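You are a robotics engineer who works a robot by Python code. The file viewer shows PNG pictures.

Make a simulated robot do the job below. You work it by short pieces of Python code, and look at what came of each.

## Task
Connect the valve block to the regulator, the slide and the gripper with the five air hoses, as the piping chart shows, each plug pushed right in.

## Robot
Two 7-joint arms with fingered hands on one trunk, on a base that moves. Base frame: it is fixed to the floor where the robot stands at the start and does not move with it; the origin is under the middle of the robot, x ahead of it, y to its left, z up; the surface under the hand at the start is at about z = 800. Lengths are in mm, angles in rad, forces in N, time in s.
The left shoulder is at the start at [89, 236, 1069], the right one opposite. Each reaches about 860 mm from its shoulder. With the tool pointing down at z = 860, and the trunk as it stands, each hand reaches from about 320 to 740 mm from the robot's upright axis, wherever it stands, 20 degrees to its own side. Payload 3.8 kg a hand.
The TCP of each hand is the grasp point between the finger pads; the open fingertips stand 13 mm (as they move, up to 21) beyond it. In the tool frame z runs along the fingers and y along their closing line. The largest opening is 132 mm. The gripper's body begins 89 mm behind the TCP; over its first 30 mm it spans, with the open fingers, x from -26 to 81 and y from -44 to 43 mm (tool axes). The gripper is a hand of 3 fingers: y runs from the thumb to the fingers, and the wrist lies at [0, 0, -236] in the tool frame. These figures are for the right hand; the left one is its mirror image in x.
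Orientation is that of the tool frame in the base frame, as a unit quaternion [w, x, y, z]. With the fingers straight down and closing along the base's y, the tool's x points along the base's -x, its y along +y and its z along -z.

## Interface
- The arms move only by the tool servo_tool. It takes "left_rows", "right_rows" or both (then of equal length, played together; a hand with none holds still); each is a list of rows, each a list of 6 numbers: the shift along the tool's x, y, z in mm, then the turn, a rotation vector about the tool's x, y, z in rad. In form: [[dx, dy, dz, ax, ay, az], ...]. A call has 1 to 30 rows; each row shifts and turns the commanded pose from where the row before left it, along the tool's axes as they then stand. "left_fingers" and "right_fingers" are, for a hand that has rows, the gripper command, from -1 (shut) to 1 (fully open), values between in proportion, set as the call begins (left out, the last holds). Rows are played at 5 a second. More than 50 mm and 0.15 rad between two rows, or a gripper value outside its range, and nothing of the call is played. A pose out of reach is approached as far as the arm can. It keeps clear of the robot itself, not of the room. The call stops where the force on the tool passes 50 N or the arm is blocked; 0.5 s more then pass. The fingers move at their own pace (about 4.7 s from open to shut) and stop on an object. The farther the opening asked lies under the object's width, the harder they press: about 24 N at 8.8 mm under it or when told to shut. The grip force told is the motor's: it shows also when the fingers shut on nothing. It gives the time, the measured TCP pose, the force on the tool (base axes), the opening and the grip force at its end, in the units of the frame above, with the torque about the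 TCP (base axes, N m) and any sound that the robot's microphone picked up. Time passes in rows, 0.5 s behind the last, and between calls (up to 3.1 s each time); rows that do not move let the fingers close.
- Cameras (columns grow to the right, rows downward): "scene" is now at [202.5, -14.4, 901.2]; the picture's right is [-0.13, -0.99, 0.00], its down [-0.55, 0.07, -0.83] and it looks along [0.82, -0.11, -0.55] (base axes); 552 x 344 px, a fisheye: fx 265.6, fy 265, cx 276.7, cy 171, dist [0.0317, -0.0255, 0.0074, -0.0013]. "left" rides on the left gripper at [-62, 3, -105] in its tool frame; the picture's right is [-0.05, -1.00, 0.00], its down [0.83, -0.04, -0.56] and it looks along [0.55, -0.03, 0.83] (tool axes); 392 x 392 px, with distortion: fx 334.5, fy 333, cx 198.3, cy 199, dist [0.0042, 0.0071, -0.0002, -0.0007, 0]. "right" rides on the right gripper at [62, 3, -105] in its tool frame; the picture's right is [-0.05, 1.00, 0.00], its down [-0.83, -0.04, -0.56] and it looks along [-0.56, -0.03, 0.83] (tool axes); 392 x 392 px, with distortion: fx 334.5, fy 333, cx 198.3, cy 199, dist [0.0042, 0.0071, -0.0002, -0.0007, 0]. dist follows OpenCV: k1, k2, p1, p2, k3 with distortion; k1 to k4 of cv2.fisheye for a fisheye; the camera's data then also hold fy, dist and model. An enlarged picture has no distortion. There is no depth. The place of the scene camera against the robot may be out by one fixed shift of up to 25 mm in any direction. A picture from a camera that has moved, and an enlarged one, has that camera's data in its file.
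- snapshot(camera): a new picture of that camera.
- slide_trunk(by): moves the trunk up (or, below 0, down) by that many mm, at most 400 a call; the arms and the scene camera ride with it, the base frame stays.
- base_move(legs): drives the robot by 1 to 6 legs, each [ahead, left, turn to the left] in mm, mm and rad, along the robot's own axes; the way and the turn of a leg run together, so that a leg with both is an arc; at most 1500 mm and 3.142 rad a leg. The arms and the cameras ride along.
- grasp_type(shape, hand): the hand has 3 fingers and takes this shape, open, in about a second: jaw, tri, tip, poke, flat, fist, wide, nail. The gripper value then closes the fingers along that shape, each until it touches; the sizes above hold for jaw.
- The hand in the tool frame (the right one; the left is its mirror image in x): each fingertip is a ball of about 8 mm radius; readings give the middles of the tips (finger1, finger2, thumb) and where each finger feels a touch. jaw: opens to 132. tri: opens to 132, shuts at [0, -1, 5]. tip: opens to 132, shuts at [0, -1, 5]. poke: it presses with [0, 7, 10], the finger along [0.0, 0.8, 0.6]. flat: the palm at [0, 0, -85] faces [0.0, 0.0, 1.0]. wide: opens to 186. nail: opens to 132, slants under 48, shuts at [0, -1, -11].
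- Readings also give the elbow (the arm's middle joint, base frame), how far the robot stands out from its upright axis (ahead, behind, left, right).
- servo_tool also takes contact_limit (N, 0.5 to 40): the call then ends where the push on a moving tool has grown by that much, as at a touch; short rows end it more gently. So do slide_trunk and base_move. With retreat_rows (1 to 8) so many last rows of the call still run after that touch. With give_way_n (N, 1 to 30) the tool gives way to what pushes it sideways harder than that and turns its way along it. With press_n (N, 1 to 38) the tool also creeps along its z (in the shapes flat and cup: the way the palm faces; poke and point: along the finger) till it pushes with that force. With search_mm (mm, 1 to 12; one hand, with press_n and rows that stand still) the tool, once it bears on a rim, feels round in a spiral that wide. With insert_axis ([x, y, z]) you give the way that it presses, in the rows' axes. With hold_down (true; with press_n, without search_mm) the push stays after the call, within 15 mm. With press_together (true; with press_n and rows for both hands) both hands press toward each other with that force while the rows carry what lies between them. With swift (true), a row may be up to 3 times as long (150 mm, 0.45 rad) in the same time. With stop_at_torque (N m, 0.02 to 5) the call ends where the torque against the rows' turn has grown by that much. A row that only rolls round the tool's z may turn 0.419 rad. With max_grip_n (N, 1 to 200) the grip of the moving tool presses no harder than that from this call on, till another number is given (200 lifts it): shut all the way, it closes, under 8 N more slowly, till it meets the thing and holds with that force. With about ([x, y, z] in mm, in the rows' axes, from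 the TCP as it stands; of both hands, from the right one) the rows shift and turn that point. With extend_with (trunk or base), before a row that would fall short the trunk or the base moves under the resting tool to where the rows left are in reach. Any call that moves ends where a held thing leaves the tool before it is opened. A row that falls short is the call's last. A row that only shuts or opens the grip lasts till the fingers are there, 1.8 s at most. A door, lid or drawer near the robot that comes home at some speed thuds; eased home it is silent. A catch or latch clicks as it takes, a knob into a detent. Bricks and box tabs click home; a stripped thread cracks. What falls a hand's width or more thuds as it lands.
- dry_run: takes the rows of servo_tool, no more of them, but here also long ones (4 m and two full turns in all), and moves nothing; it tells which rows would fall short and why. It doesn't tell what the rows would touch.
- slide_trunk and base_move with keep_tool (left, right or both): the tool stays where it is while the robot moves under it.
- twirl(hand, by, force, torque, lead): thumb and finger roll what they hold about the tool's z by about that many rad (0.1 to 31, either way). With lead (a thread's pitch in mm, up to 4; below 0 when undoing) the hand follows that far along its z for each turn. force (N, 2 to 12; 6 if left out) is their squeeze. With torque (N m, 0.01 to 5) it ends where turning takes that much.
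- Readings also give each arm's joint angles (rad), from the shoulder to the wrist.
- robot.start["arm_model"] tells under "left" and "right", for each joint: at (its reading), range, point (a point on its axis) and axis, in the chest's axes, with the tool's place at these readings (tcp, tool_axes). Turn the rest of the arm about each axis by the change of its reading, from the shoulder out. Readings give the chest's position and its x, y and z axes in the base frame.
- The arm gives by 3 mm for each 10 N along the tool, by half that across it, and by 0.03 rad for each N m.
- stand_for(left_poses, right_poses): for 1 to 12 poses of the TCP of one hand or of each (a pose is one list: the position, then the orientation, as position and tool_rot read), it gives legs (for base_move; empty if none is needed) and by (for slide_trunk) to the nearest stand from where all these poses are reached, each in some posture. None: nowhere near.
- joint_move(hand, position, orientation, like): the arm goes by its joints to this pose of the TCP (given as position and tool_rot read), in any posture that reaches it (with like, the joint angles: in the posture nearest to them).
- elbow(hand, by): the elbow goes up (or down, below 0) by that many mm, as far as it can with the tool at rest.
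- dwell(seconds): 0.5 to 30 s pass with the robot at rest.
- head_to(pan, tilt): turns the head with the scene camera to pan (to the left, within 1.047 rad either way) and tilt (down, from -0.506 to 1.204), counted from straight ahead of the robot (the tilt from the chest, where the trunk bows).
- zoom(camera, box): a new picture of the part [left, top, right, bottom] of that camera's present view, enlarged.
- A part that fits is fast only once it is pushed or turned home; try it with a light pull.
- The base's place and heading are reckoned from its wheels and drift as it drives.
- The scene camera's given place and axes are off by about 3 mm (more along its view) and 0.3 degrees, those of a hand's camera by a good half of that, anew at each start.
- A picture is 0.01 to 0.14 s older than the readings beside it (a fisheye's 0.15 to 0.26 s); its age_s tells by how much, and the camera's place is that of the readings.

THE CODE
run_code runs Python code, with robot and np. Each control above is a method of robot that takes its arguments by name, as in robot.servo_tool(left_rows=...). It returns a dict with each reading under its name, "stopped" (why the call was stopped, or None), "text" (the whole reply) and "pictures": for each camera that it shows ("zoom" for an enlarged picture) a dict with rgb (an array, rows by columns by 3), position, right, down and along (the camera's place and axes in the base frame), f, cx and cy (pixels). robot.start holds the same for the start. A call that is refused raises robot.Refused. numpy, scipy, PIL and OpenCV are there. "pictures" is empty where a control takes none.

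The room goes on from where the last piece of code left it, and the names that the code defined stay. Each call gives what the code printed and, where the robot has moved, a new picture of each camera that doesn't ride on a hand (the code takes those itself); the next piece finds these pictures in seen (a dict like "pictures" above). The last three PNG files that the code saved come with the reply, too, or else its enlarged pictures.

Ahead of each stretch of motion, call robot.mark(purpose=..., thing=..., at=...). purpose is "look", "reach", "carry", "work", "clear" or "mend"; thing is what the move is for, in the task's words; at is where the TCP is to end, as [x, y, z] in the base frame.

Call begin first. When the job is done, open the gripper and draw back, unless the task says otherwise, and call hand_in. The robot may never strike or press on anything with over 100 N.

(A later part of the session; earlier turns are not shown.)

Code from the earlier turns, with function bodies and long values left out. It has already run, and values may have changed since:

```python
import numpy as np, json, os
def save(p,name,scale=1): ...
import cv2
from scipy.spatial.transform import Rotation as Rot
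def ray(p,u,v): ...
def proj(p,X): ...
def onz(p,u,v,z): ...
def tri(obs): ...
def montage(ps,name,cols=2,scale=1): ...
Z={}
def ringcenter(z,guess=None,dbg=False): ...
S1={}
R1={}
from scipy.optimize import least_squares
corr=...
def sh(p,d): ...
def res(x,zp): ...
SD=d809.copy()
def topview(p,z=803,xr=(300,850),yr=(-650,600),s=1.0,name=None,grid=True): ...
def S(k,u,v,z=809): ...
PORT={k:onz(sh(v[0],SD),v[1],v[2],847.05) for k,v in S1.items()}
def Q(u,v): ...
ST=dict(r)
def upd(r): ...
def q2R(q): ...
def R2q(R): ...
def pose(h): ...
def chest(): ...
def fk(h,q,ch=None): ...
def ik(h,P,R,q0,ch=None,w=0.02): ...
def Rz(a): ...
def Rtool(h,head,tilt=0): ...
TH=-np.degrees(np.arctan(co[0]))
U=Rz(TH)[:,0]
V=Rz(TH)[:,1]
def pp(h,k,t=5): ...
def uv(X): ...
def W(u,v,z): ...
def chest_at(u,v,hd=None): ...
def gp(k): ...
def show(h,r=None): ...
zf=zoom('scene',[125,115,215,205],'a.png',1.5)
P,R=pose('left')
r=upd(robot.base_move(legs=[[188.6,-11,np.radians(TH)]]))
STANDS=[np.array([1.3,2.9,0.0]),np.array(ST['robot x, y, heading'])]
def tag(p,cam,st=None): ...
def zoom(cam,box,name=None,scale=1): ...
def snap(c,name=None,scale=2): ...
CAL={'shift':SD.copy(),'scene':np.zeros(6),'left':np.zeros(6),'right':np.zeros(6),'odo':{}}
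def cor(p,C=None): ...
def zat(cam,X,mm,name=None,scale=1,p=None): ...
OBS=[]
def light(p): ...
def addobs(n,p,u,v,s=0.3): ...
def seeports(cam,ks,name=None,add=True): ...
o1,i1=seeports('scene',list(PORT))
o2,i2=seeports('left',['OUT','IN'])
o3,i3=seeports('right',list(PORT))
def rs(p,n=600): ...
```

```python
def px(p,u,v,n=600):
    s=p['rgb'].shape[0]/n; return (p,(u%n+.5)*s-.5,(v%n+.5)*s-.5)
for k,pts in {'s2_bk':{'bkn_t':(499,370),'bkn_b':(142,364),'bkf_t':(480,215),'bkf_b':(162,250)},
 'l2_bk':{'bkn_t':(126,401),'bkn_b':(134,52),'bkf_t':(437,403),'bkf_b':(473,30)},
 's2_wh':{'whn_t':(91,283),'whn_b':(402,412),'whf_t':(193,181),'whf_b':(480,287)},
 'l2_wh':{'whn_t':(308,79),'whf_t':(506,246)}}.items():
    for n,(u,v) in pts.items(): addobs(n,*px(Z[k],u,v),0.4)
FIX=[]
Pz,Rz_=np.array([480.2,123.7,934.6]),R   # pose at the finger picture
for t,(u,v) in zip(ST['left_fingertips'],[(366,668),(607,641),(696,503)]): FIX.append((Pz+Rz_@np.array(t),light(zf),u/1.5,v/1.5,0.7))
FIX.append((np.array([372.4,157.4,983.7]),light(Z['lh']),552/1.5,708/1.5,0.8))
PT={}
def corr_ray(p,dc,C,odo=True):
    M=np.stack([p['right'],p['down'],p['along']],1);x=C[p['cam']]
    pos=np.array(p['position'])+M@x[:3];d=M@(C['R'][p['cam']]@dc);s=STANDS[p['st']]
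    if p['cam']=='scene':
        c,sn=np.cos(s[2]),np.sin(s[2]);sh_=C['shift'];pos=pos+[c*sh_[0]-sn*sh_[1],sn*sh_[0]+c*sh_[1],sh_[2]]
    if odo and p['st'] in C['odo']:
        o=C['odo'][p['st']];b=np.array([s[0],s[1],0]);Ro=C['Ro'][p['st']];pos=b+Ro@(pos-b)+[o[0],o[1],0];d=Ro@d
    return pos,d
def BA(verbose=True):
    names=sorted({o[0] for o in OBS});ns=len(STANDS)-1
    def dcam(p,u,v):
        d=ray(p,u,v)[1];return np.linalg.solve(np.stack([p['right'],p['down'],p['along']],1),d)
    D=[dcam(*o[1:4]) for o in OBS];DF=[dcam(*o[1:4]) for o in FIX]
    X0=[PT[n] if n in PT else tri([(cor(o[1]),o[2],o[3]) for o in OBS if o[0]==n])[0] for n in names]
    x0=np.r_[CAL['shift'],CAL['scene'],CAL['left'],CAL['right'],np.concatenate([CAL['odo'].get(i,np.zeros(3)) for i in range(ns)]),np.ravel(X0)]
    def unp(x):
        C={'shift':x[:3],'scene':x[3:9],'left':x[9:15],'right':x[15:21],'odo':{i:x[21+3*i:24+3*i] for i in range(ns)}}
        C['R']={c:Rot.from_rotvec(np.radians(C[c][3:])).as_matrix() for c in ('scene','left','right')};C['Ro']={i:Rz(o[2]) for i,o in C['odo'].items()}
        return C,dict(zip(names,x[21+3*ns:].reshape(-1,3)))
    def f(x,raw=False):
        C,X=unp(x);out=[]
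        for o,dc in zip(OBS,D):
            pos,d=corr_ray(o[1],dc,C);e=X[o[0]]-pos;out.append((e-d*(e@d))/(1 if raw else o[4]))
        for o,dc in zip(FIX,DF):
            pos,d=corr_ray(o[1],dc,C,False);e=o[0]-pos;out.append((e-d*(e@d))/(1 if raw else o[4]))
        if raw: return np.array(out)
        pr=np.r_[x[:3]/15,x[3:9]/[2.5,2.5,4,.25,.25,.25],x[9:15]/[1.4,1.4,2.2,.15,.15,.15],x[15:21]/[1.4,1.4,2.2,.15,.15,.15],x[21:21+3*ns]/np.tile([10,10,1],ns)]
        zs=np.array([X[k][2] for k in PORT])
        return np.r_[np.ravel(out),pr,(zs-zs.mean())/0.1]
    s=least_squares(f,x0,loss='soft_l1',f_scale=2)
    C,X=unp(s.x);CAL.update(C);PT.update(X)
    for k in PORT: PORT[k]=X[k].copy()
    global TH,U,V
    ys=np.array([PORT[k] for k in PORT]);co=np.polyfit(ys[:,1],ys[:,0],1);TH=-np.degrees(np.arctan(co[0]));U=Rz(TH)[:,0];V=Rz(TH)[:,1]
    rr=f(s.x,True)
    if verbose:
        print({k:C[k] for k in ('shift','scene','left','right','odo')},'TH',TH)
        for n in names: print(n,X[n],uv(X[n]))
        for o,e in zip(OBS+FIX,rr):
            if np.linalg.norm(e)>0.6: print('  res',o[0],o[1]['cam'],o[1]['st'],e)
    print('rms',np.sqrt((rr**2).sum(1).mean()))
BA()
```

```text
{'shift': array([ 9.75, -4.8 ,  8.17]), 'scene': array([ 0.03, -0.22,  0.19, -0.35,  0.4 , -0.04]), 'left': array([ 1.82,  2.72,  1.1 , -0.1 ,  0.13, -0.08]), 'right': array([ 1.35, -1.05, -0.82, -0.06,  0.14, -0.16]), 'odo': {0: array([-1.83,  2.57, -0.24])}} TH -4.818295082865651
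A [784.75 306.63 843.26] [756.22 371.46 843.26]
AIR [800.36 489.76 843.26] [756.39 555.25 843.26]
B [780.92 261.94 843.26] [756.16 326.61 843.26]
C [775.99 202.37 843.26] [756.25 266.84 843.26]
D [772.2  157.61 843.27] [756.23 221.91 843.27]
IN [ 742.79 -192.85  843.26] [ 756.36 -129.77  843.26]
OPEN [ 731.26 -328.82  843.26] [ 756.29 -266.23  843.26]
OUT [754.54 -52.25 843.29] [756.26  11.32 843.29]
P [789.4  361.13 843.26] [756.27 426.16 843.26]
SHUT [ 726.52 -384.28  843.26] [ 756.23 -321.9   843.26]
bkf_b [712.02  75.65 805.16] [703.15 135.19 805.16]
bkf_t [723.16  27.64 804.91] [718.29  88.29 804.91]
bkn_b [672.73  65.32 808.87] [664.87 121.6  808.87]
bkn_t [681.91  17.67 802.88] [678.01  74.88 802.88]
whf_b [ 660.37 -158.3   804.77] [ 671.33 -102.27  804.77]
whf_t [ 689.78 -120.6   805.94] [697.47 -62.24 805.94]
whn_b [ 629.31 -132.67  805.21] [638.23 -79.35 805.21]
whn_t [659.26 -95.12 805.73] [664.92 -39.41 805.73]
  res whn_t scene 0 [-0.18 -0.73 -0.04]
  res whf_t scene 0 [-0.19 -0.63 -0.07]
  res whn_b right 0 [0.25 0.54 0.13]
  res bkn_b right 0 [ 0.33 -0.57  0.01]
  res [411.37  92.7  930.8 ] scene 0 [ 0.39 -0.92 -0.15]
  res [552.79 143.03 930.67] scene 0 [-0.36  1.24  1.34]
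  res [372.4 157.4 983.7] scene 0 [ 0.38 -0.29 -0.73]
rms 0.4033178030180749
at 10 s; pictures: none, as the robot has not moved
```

```python
from scipy.spatial.transform import Slerp
from scipy.interpolate import PchipInterpolator
def mkrows(h,wps,n=None,step=35,astep=0.13,start=None,ease=True):
    P0,R0=start or pose(h)
    Ps=[P0]+[np.array(w[0],float) for w in wps];Rs=[R0]
    for w in wps: Rs.append(Rs[-1] if w[1] is None else w[1])
    seg=[max(np.linalg.norm(Ps[i+1]-Ps[i])/step,Rot.from_matrix(Rs[i].T@Rs[i+1]).magnitude()/astep,1e-3,(wps[i][2] if len(wps[i])>2 else 0)) for i in range(len(wps))]
    t=np.r_[0,np.cumsum(seg)];N=max(n or 1,int(np.ceil(t[-1])))
    fP=PchipInterpolator(t,np.array(Ps));fR=Slerp(t,Rot.from_matrix(np.array(Rs)))
    while True:
        s=np.linspace(0,1,N+1)
        if ease and N>3: s=0.6*s+0.4*(0.5-0.5*np.cos(np.pi*s))
        s=np.clip(s*t[-1],0,t[-1]);P=fP(s);R=fR(s).as_matrix()
        rows=np.array([np.r_[R[i].T@(P[i+1]-P[i]),Rot.from_matrix(R[i].T@R[i+1]).as_rotvec()] for i in range(N)])
        if np.linalg.norm(rows[:,:3],axis=1).max()<49 and np.linalg.norm(rows[:,3:],axis=1).max()<0.148: return rows.tolist()
        N+=1
def gval(w): return float(np.clip(w/66-1,-1,1))
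def go(h,wps,n=None,w=None,still=0,step=35,quiet=False,ease=True,**kw):
    rows=mkrows(h,wps,n,step,ease=ease)+[[0.]*6]*still
    while rows:
        a={h+'_rows':rows[:30]};rows=rows[30:]
        if w is not None: a[h+'_fingers']=gval(w)
        r=upd(robot.servo_tool(**a,**kw))
        if r['stopped']: break
    if not quiet: show(h,r)
    return r
def mark(pu,th,at): robot.mark(purpose=pu,thing=th,at=[round(float(x),1) for x in at])
def heading(d): return np.degrees(np.arctan2(d[1],d[0]))
t,b=PT['bkn_t'],PT['bkn_b'];d=(t-b)/np.linalg.norm(t-b)
G=t-37*d;RG=Rtool('left',heading(d),0)
mark('reach','black hose plug',[G[0],G[1],814])
r=go('left',[([G[0],G[1],838],RG)],n=18,w=26,still=1)
print(r['text'])
pl3=snap('left','a.png');Z['s3']=zat('scene',[G[0],G[1],825],90,'b.png',1.5)
```

```text
left t 13.6 P [675.4  53.2 836.8] uv [668.54 109.74 836.8 ] head -79.4 tilt -0.1 F [-1.0, -0.1, 0.8] M [-0.01, -0.01, 0.03] w 26.9 g 0.1 stopped None
   tips [[-11.5, 19.7, 4.5], [11.7, 20.4, 4.6], [0.1, -22.2, 4.7]] q [1.709, 0.962, -1.04, 1.89, 1.503, -1.702, -1.576]
    left joints allow a turn about the tool's z of [1.396, -4.538]
clock: 13.6
left_position: [675.4, 53.2, 836.8]
left_tool_rot: [0.0, 0.769, -0.639, -0.001]
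left_wrist_force: [-1.0, -0.1, 0.8]
left_moment: [-0.01, -0.01, 0.03]
left_gripper_width: 26.9
left_gripper_force: 0.1
left_shape: tri
left_fingertips: [[-11.5, 19.7, 4.5], [11.7, 20.4, 4.6], [0.1, -22.2, 4.7]]
left_joint angles: [1.709, 0.962, -1.04, 1.89, 1.503, -1.702, -1.576]
left_elbow: [590.2, 338.4, 1036.3]
right_position: [597.3, -175.8, 1126.4]
right_tool_rot: [0.0, 0.045, 0.999, 0.0]
right_wrist_force: [-0.7, -0.8, -0.2]
right_moment: [-0.04, 0.01, -0.01]
right_gripper_width: 132.0
right_gripper_force: 0.1
right_shape: jaw
right_fingertips: [[12.1, 73.7, 5.2], [-12.1, 74.0, 5.1], [0.4, -74.7, 3.6]]
right_joint angles: [2.477, 1.103, -1.182, 1.716, 2.149, -1.93, -0.257]
right_elbow: [482.9, -425.5, 1244.4]
left joints allow a turn about the tool's z of: [1.396, -4.538]
trunk travel left (down, up): [-369.0, 113.0]
robot x, y, heading: [185.5, -17.8, -0.084]
stands out: [546.0, 280.0, 456.0, 445.0]
chest position: [227.7, -23.5, 1067.4]
chest axes: [[0.8844, -0.078, -0.4602], [0.0879, 0.9961, 0.0001], [0.4584, -0.0406, 0.8878]]
head pan, tilt: [0.098, 0.101]
at 14 s; pictures: scene, a.png, b.png
```

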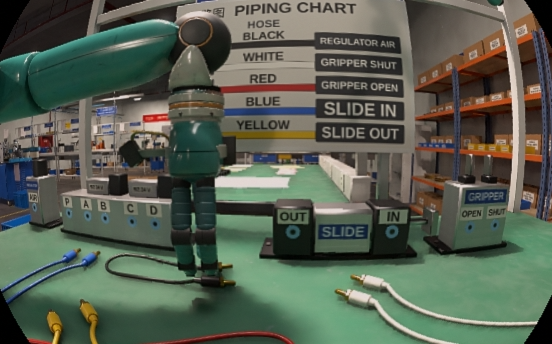

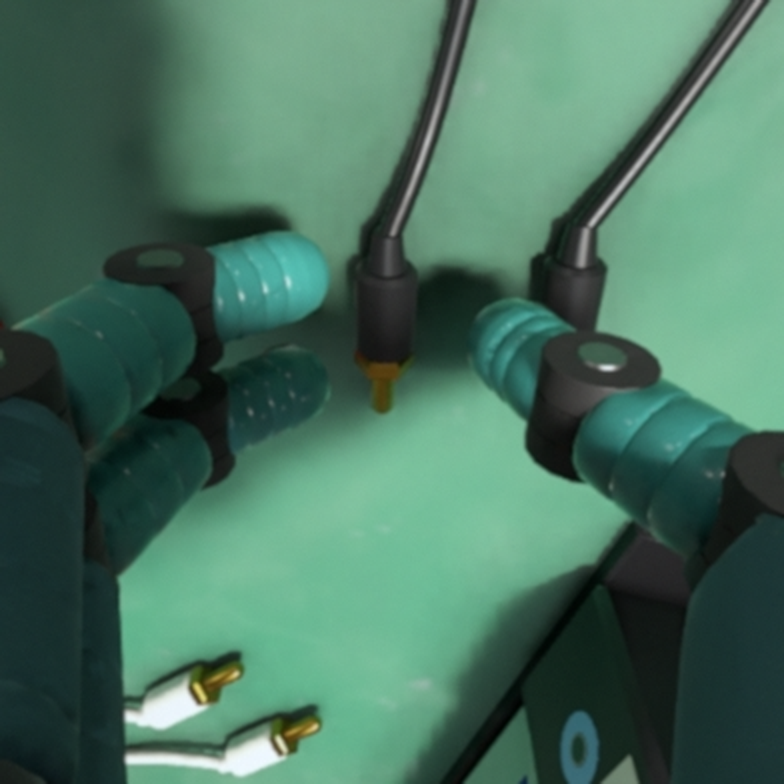

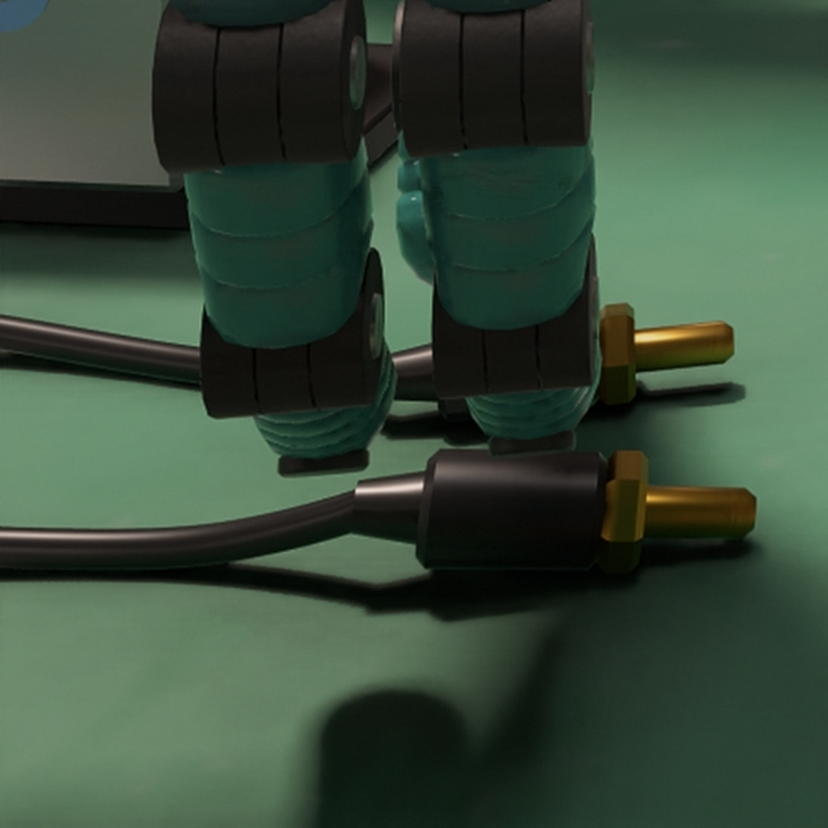

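```python
PROF=[[(0,2.0),(1,3),(14,3)],[(14,7.2),(17.7,7.2)],[(17.7,6),(18.7,7),(41,7),(42,6)],[(42,4.4),(50,3)]]
def perp(d):
    a=np.cross(d,[0,0,1.]);a/=np.linalg.norm(a);return a,np.cross(d,a)
def overlay(p,n=600,plugs=(),hand=None,pts=(),ports=()):
    q=cor(p);s=n/p['rgb'].shape[0];im=rs(p,n).copy();an=np.linspace(0,2*np.pi,40)
    def pr(X): return ((np.atleast_2d(proj(q,X))+.5)*s-.5)
    def poly(uv_,c): cv2.polylines(im,[np.round(uv_*16).astype(np.int32)],True,c,1,cv2.LINE_AA,4)
    for t,d in plugs:
        a,b=perp(d);circ=np.outer(np.cos(an),a)+np.outer(np.sin(an),b)
        for part in PROF:
            X=np.concatenate([t-l*d+r_*circ for l,r_ in part]);poly(cv2.convexHull(pr(X).astype(np.float32))[:,0],(255,0,255))
    if hand:
        P,R=pose(hand)
        for t in ST[hand+'_fingertips']:
            c=P+R@np.array(t);d=c-q['position'];d/=np.linalg.norm(d);a,b=perp(d)
            poly(pr(c+8.1*(np.outer(np.cos(an),a)+np.outer(np.sin(an),b))),(255,255,0))
    for k in ports:
        for r_ in (9.8,3.3): poly(pr(PORT[k]+r_*(np.outer(np.cos(an),V)+np.outer(np.sin(an),[0,0,1]))),(255,60,60))
    for X in pts: cv2.drawMarker(im,tuple(int(round(x)) for x in pr(X)[0]),(255,0,0),cv2.MARKER_CROSS,10,1)
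    return im
def pd(n): t,b=PT[n+'_t'],PT[n+'_b'];return t,(t-b)/np.linalg.norm(t-b)
Z['l3']=zoom('left',[110,80,310,280])
montage([overlay(Z['l3'],700,[pd('bkn'),pd('bkf')],'left'),overlay(Z['s3'],700,[pd('bkn'),pd('bkf')],'left')],'a.png')
o,i=seeports('left',['OUT']);o2,i2=seeports('scene',['P','D','OUT','SHUT']);montage(i+i2,'b.png',cols=5)
montage([rs(Z['l3'],1000)],'c.png',cols=1)
```

```text
at 14 s; pictures: a.png, b.png, c.png
```

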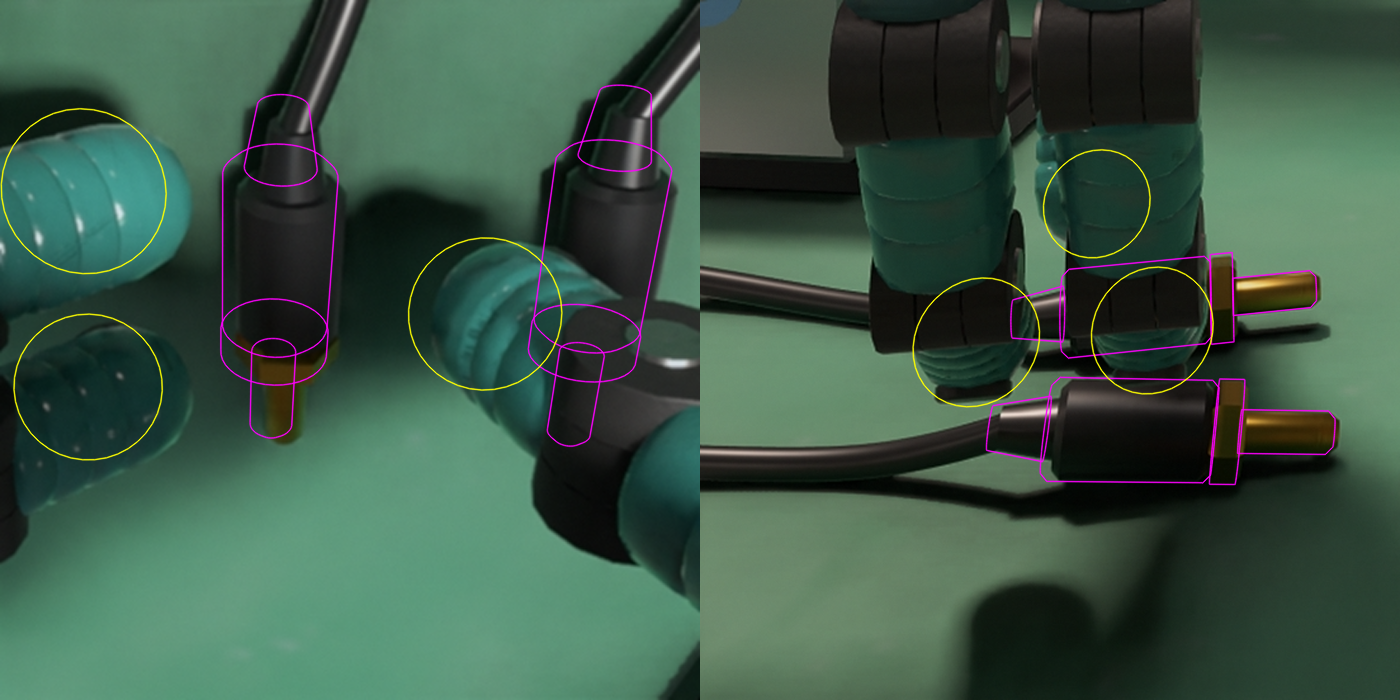

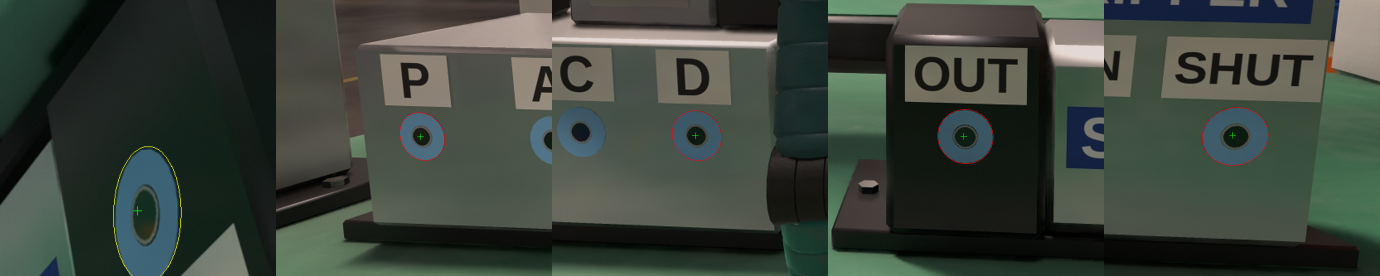

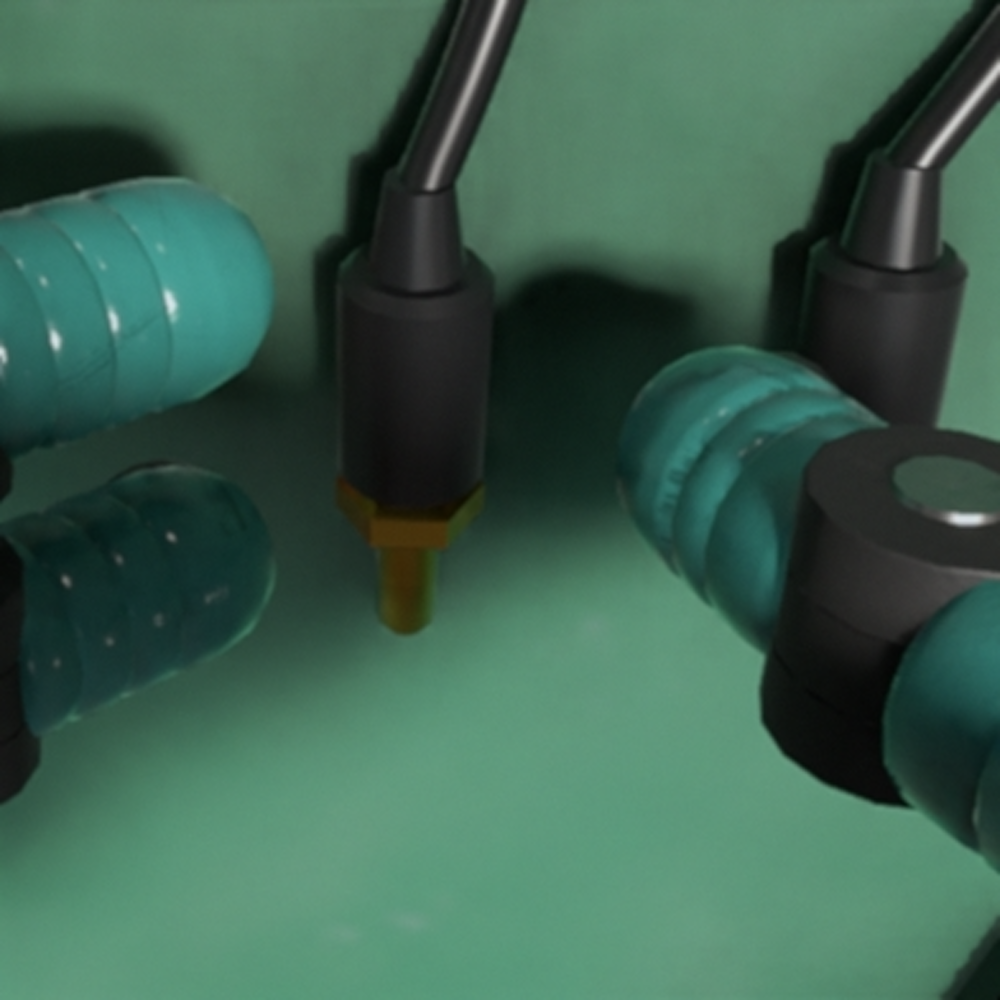

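```python
PROF=[[(0,2.0),(1,2.95),(14,2.95)],[(14,7.1),(17.6,7.1)],[(17.6,6),(18.6,6.9),(40,6.9),(41,6)],[(41,4.3),(49,2.9)]]
P,R=pose('left')
for t,(u,v) in zip([[-12,20.1,4.5],[12,20.1,4.6],[0,-22.2,4.7]],[(160,293),(172,568),(724,454)]):
    a=px(Z['l3'],u,v,1000);FIX.append((P+R@np.array(t),light(a[0]),a[1],a[2],0.35))
for n,(u,v) in {'bkn_t':(405,618),'bkn_b':(420,183),'bkf_b':(905,161)}.items(): addobs(n,*px(Z['l3'],u,v,1000),0.3)
# far views from a hand camera carry the pose noise
OBS[:]=[(n,p,u,v,(0.8 if p['cam']=='right' else 0.6 if (p['cam']=='left' and p['position'][2]>1000) else s)) for n,p,u,v,s in OBS]
BA()
for n in ('bkn_t','bkn_b'): print(n,R.T@(PT[n]-P))
montage([overlay(Z['l3'],700,[pd('bkn'),pd('bkf')],'left'),overlay(Z['s3'],700,[pd('bkn'),pd('bkf')],'left')],'a.png')
```

```text
{'shift': array([ 9.09, -5.42,  8.23]), 'scene': array([ 0.12, -0.22,  0.3 , -0.33,  0.3 , -0.03]), 'left': array([-1.58,  1.08, -0.05, -0.44,  0.39,  0.11]), 'right': array([ 1.53, -1.33, -0.43,  0.02,  0.19, -0.11]), 'odo': {0: array([-1.67,  1.94, -0.23])}} TH -4.827290928402477
A [782.98 306.08 843.8 ] [754.44 370.88 843.8 ]
AIR [798.51 489.24 843.8 ] [754.5 554.7 843.8]
B [779.17 261.42 843.8 ] [754.4  326.06 843.8 ]
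C [774.26 201.9  843.8 ] [754.53 266.34 843.8 ]
D [770.54 157.04 843.79] [754.59 221.33 843.79]
IN [ 741.19 -192.3   843.79] [ 754.75 -129.24  843.79]
OPEN [ 729.62 -327.65  843.79] [ 754.6  -265.09  843.79]
OUT [752.73 -52.35 843.81] [754.46  11.18 843.81]
P [787.8  360.58 843.79] [754.66 425.59 843.79]
SHUT [ 724.69 -382.79  843.79] [ 754.34 -320.45  843.79]
bkf_b [710.6   75.15 805.76] [701.76 134.68 805.76]
bkf_t [721.2   27.36 805.81] [716.34  87.95 805.81]
bkn_b [671.32  64.85 809.47] [663.48 121.12 809.47]
bkn_t [680.89  17.58 803.26] [677.    74.82 803.26]
whf_b [ 658.74 -157.86  805.59] [ 669.69 -101.86  805.59]
whf_t [ 687.62 -120.2   806.99] [695.3  -61.91 806.99]
whn_b [ 628.01 -132.41  805.95] [636.92 -79.09 805.95]
whn_t [657.21 -94.88 806.76] [662.87 -39.24 806.76]
  res whn_t scene 0 [-0.09 -0.59  0.12]
  res whf_t right 0 [-0.26  0.51 -0.21]
  res whn_b right 0 [0.33 0.57 0.19]
  res bkn_t scene 0 [-0.21  0.14 -0.59]
  res bkn_t right 0 [0.4  0.32 0.39]
  res bkn_b right 0 [ 0.29 -0.63 -0.05]
  res OUT left 1 [ 0.46  0.4  -0.16]
  res OUT right 1 [-0.56 -0.54 -0.47]
  res OPEN right 1 [-0.52 -0.28 -0.14]
  res SHUT right 1 [-0.74 -0.28 -0.21]
  res bkn_t left 1 [ 1.07 -0.29  0.25]
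  res bkn_b left 1 [ 0.65 -0.59  0.22]
  res bkf_t left 1 [ 0.18 -0.75  0.39]
  res bkf_b left 1 [ 0.74 -0.58  0.31]
  res [411.37  92.7  930.8 ] scene 0 [ 0.38 -0.9  -0.18]
  res [552.79 143.03 930.67] scene 0 [-0.3   1.05  1.19]
  res [372.4 157.4 983.7] scene 0 [ 0.58 -0.46 -0.97]
  res [653.44  61.32 832.34] left 1 [-0.32  0.51 -0.22]
rms 0.4999557585403995
bkn_t [36.07  1.08 33.49]
bkn_b [-12.16   1.85  27.35]
at 14 s; pictures: a.png
```

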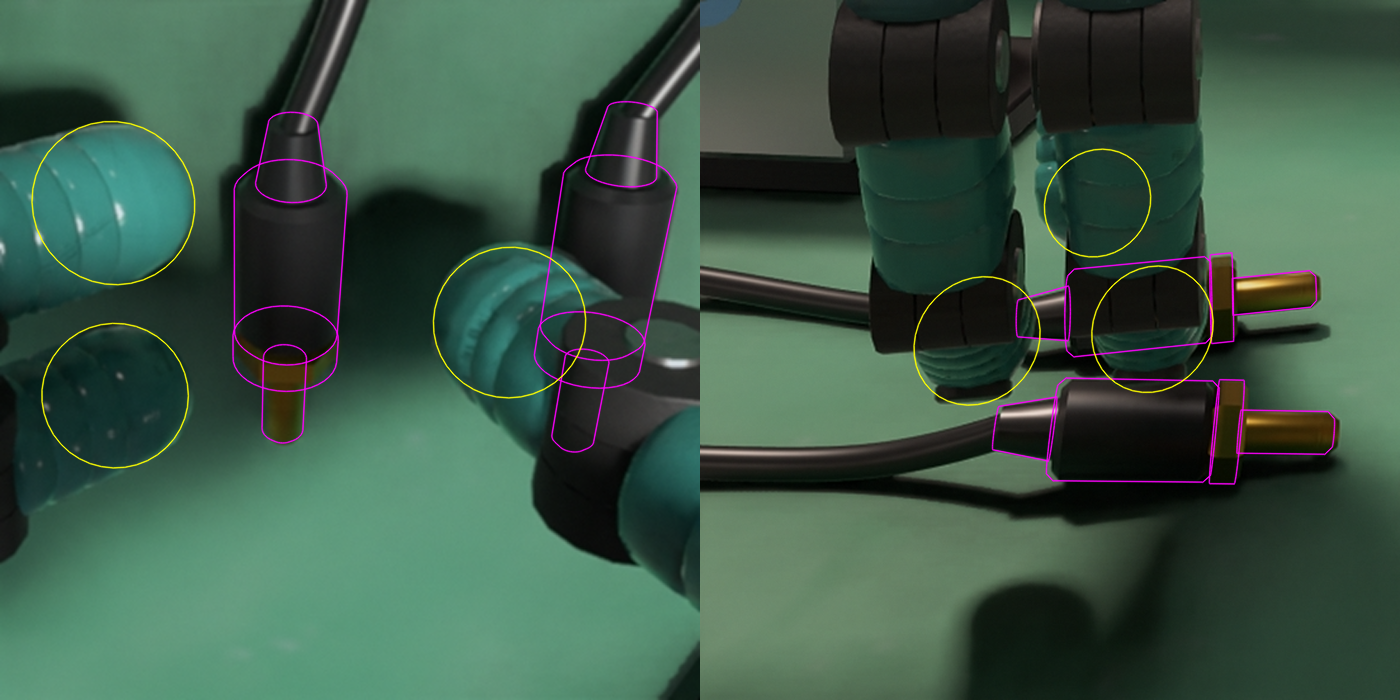

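```python
P,R=pose('left')
T=P+R@np.array([-0.3,2.3,0])
r=go('left',[([T[0],T[1],822],None,3),([T[0],T[1],808],None,6)],w=23,contact_limit=3,ease=False)
pa=zoom('left',[110,80,310,280]);sa=zat('scene',[T[0],T[1],815],90)
montage([overlay(pa,700,[pd('bkn')],'left'),overlay(sa,700,[pd('bkn')],'left')],'a.png')
```

```text
left t 15.7 P [673.3  54.5 814.6] uv [666.33 110.97 814.6 ] head -79.4 tilt -0.1 F [-1.1, 0.6, 1.1] M [0.02, 0.03, -0.02] w 23.6 g 0.0 stopped stopped in row 8 (left hand): the force on the tool changed by as much as was asked; the commanded pose now lies on the row's line, as far along as the tool got
   tips [[-11.8, 19.2, 5.1], [11.8, 18.8, 5.5], [-0.1, -20.5, 3.6]] q [1.67, 0.953, -1.059, 1.899, 1.459, -1.669, -1.574]
    left_touch [None, [13.5, 18.6, 15.0], None]
    left joints allow a turn about the tool's z of [1.396, -4.538]
    stopped in row 8 (left hand) the force on the tool changed by as much as was asked; the commanded pose now lies on the row's line, as far along as the tool got
at 16 s; pictures: scene, a.png
```

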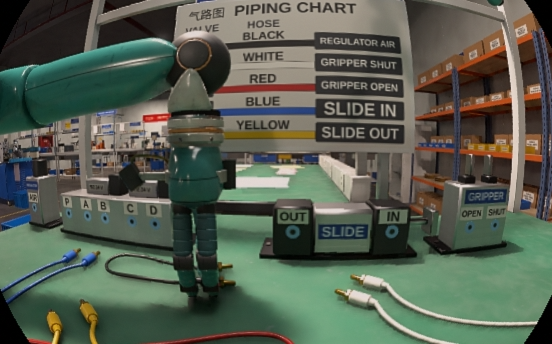

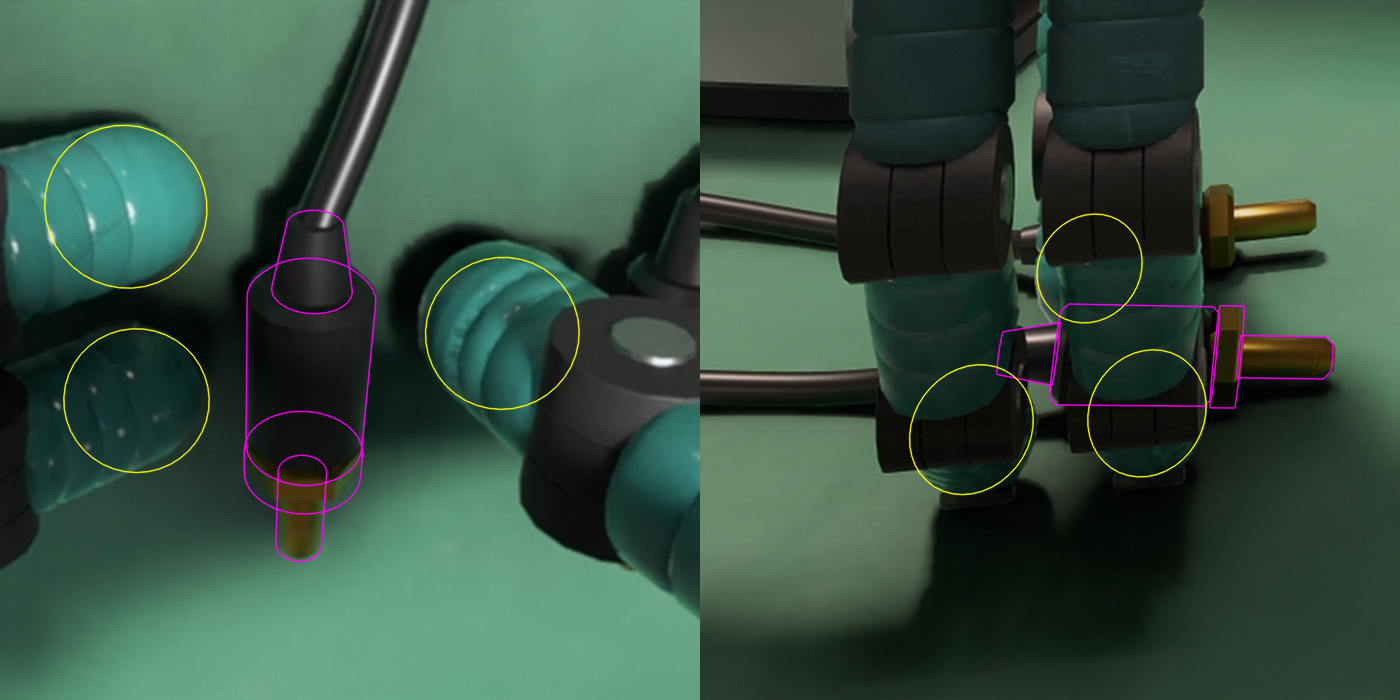

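```python
r=upd(robot.servo_tool(left_rows=[[0,0,0.5,0,0,0]]+[[0.]*6]*4,left_fingers=-1));show('left',r)
pa=zoom('left',[110,80,310,280]);sa=zat('scene',[T[0],T[1],815],90)
montage([overlay(pa,700,[],'left'),overlay(sa,700,[],'left')],'a.png')
```

```text
left t 18.2 P [673.1  54.5 814.5] uv [666.13 110.95 814.5 ] head -79.4 tilt -0.1 F [0.1, 0.4, 3.1] M [0.02, 0.02, -0.01] w 5.9 g 23.8 stopped None
   tips [[-11.5, 4.3, 5.7], [11.9, 11.8, 4.8], [-0.2, -11.6, 3.0]] q [1.669, 0.953, -1.059, 1.899, 1.459, -1.669, -1.574]
    left_mean force [0.53, 0.37, 1.78]
    left_touch [[-6.2, 3.0, 10.4], [12.1, 6.9, 5.0], [0.4, -6.4, 4.2]]
    right_mean force [0.03, 0.16, -0.36]
    left joints allow a turn about the tool's z of [1.396, -4.538]
at 18 s; pictures: scene, a.png
```

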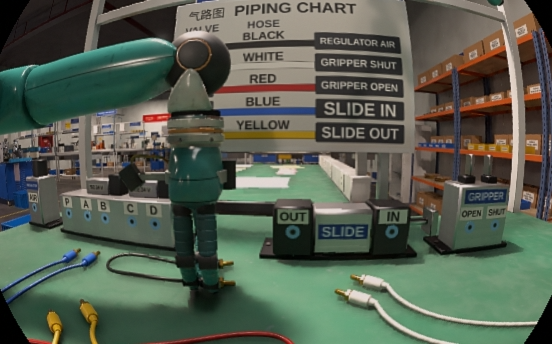

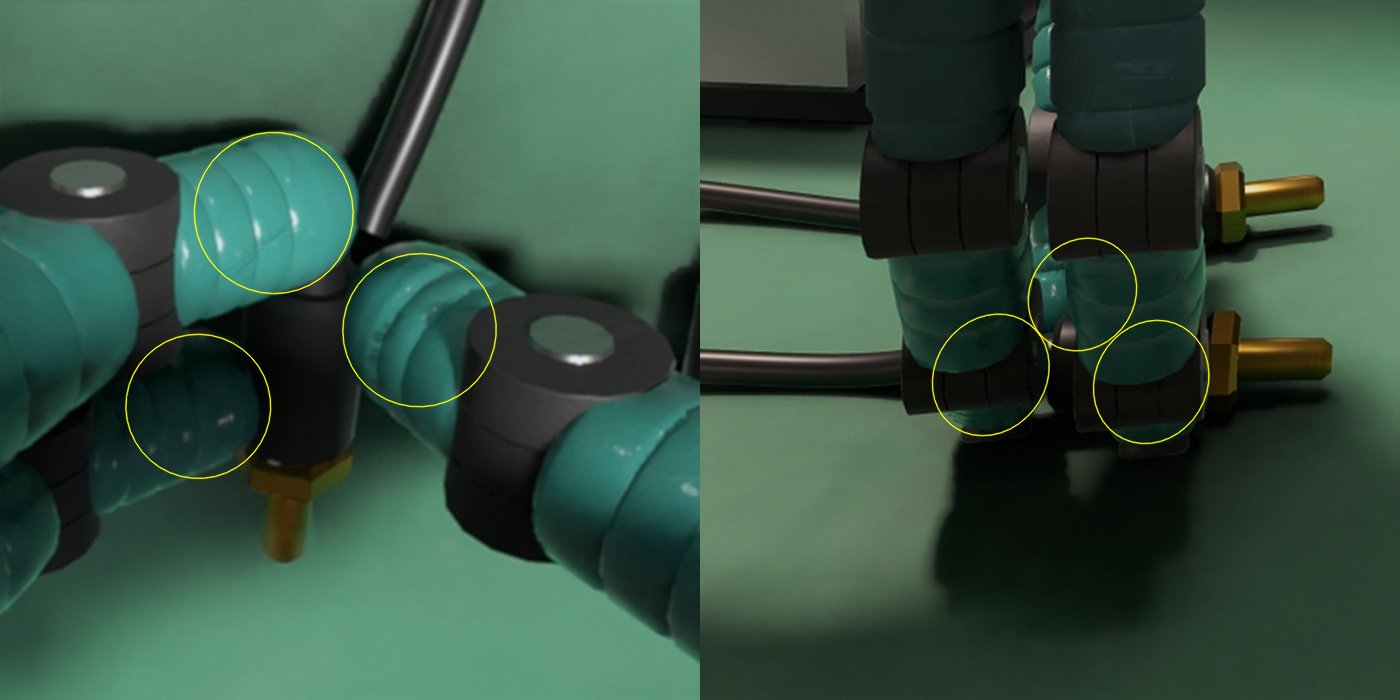

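```python
mark('carry','black hose plug',PORT['P']-45*U+[0,0,6])
P,R=pose('left');u0=uv(P)
r=go('left',[(P+[0,0,20],None,2.5),(W(u0[0]-12,u0[1]+30,875),Rtool('left',-65,2),3)])
pa=zoom('left',[110,80,310,280]);sa=zat('scene',pose('left')[0],110)
montage([overlay(pa,700,[],'left'),overlay(sa,700,[],'left')],'a.png');snap('scene','b.png',2.5);
```

```text
left t 19.8 P [666.9  77.5 866.9] uv [658.01 133.35 866.9 ] head -66.9 tilt 1.8 F [0.7, -0.7, -0.1] M [0.0, -0.01, 0.0] w 0.0 g 18.7 stopped stopped in row 6 (left hand): the held thing left the tool; the commanded pose is now the measured one
   tips [[-12.4, -2.9, 3.1], [11.6, 2.8, 1.8], [-0.4, -1.3, -1.5]] q [1.7, 1.059, -0.963, 1.981, 1.562, -1.717, -1.361]
    left joints allow a turn about the tool's z of [1.571, -4.363]
    heard thud
    stopped in row 6 (left hand) the held thing left the tool; the commanded pose is now the measured one
at 21 s; pictures: scene, a.png, b.png
```

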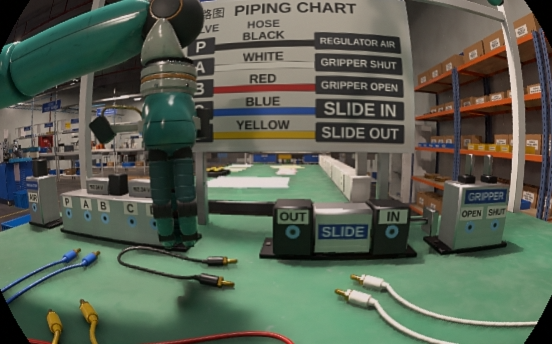

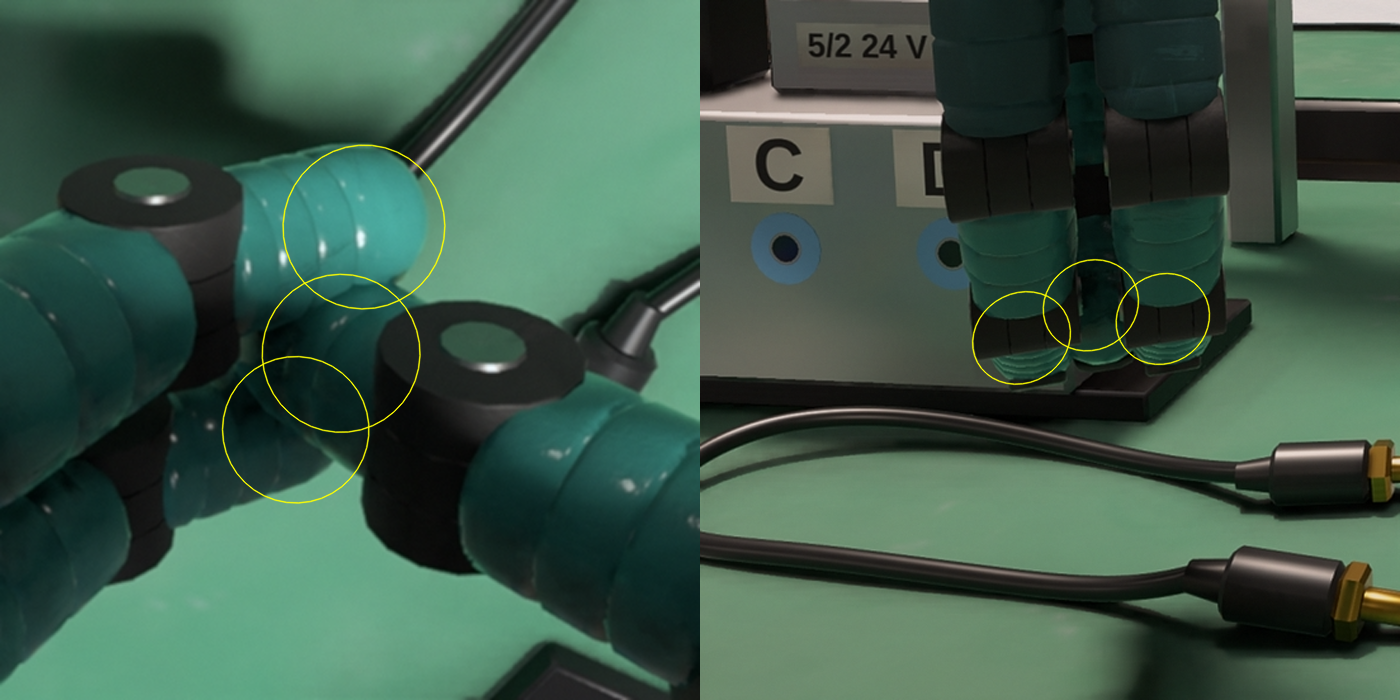

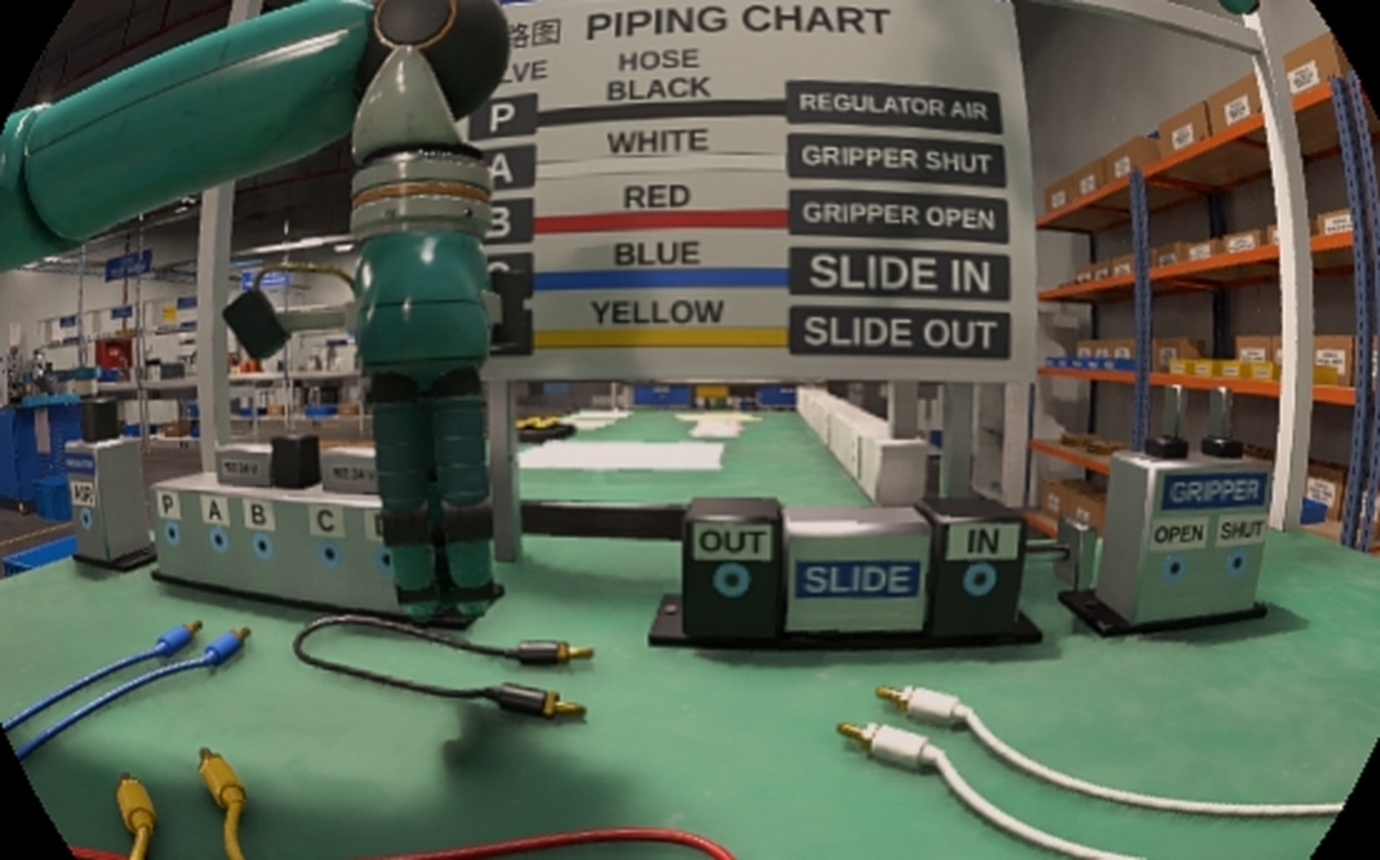

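```python
mark('mend','black hose plug',[672,55,822])
r=upd(robot.grasp_type(shape='nail',hand='left'));show('left',r)
Z['l4']=zat('left',[693,43,807],85);Z['s4']=zat('scene',[693,43,807],80)
montage([rs(Z['l4']),rs(Z['s4'])],'a.png')
```

```text
left t 21.5 P [666.7  77.6 867.1] uv [657.8  133.43 867.1 ] head -67.0 tilt 1.8 F [-0.4, -0.1, -0.1] M [-0.04, 0.0, -0.02] w 123.2 g 0.2 stopped None
   tips [[-12.3, 72.3, 5.8], [11.3, 71.6, 5.8], [-0.1, -72.6, 4.7]] q [1.7, 1.059, -0.963, 1.981, 1.562, -1.717, -1.361]
at 22 s; pictures: scene, a.png
```

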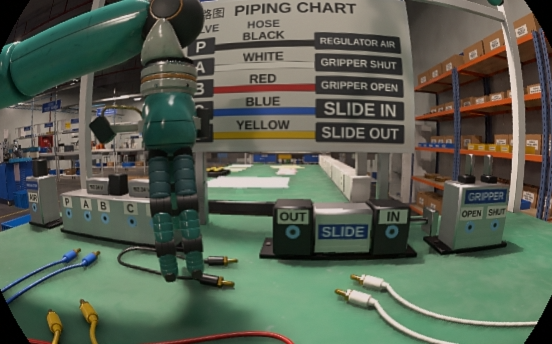

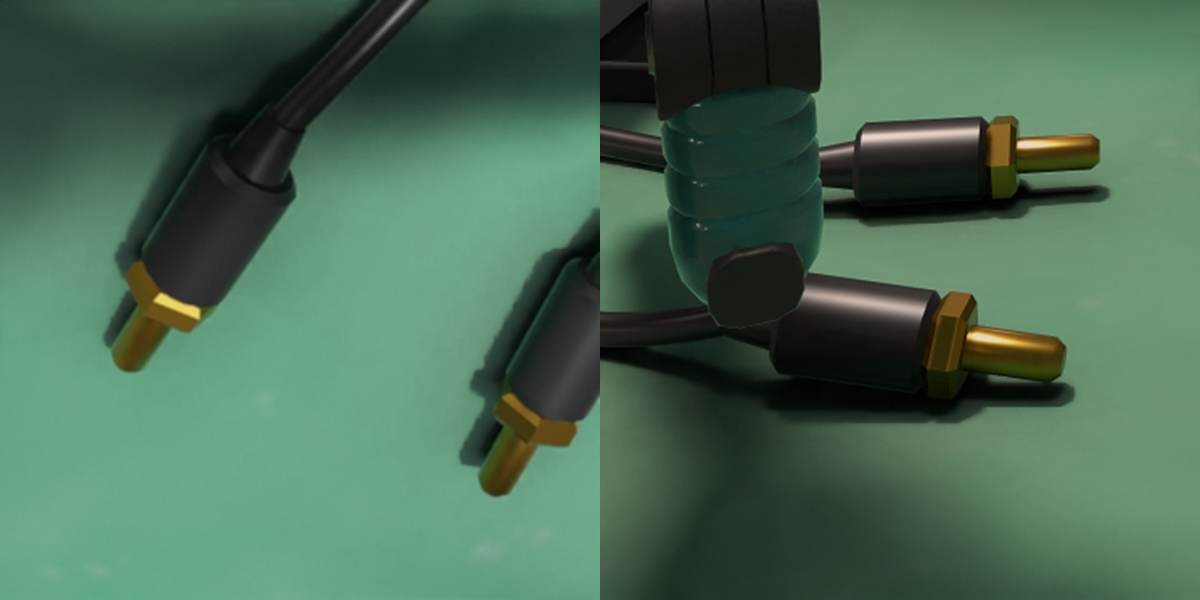

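```python
def fitplug(obs,zprior=None,pitchprior=None):
    # obs: (picture,u,v,distance from the pin's tip)
    rays=[(ray(cor(p),u,v),l) for p,u,v,l in obs]
    def unp(x): return x[:3],np.array([np.cos(x[3])*np.cos(x[4]),np.sin(x[3])*np.cos(x[4]),np.sin(x[4])])
    def f(x):
        t,d=unp(x);out=[]
        for (o,dd),l in rays: out+=list(np.cross(dd,t-l*d-o))
        if zprior: out.append((t[2]-25*d[2]-zprior[0])*zprior[1])
        if pitchprior: out.append((np.degrees(x[4])-pitchprior[0])*pitchprior[1])
        return out
    z0=zprior[0] if zprior else 807
    o,dd=rays[0][0];t0=o+dd*(z0-o[2])/dd[2]
    s=min((least_squares(f,np.r_[t0,a,0]) for a in (0,1.5,-1.5,3)),key=lambda s:s.cost)
    t,d=unp(s.x);print('tip',t,'head %.1f pitch %.1f'%(heading(d),np.degrees(np.arcsin(d[2]))),'res',np.linalg.norm(s.fun[:3*len(rays)].reshape(-1,3),axis=1))
    return t,d
def ob(p,u,v,l,n=600): return px(p,u,v,n)+(l,)
bn=fitplug([ob(Z['l4'],129,358,0),ob(Z['l4'],286,120,49),ob(Z['s4'],464,359,0),ob(Z['s4'],350,345,15.8),ob(Z['s4'],180,322,41)])
bf=fitplug([ob(Z['l4'],495,483,0),ob(Z['l4'],538,410,15.8),ob(Z['s4'],499,151,0),ob(Z['s4'],403,157,15.8),ob(Z['s4'],256,164,41)])
t,d=bn;G=t-34*d
r=go('left',[([G[0],G[1],850],Rtool('left',heading(d),0),10),([G[0],G[1],832],None,7)],w=24,still=1)
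pa=zoom('left',[40,60,360,380]);sa=zat('scene',[G[0],G[1],830],110)
montage([overlay(pa,700,[bn,bf],'left'),overlay(sa,700,[bn,bf],'left')],'a.png')
```

```text
tip [677.04  18.96 803.1 ] head -91.2 pitch -7.5 res [1.18 0.52 0.95 0.4  0.49]
tip [738.87  23.37 804.6 ] head -82.5 pitch -0.9 res [0.58 0.65 0.82 0.26 0.3 ]
left t 25.4 P [677.1  51.9 831.2] uv [670.33 108.7  831.2 ] head -91.0 tilt -0.2 F [-0.6, 0.3, 1.0] M [0.0, 0.03, 0.0] w 22.9 g 0.2 stopped None
   tips [[-12.2, 20.2, -11.2], [12.4, 20.1, -11.2], [0.1, -21.7, -11.5]] q [1.693, 0.948, -1.031, 1.887, 1.48, -1.705, -1.78]
    left joints allow a turn about the tool's z of [1.222, -4.712]
at 25 s; pictures: scene, a.png
```

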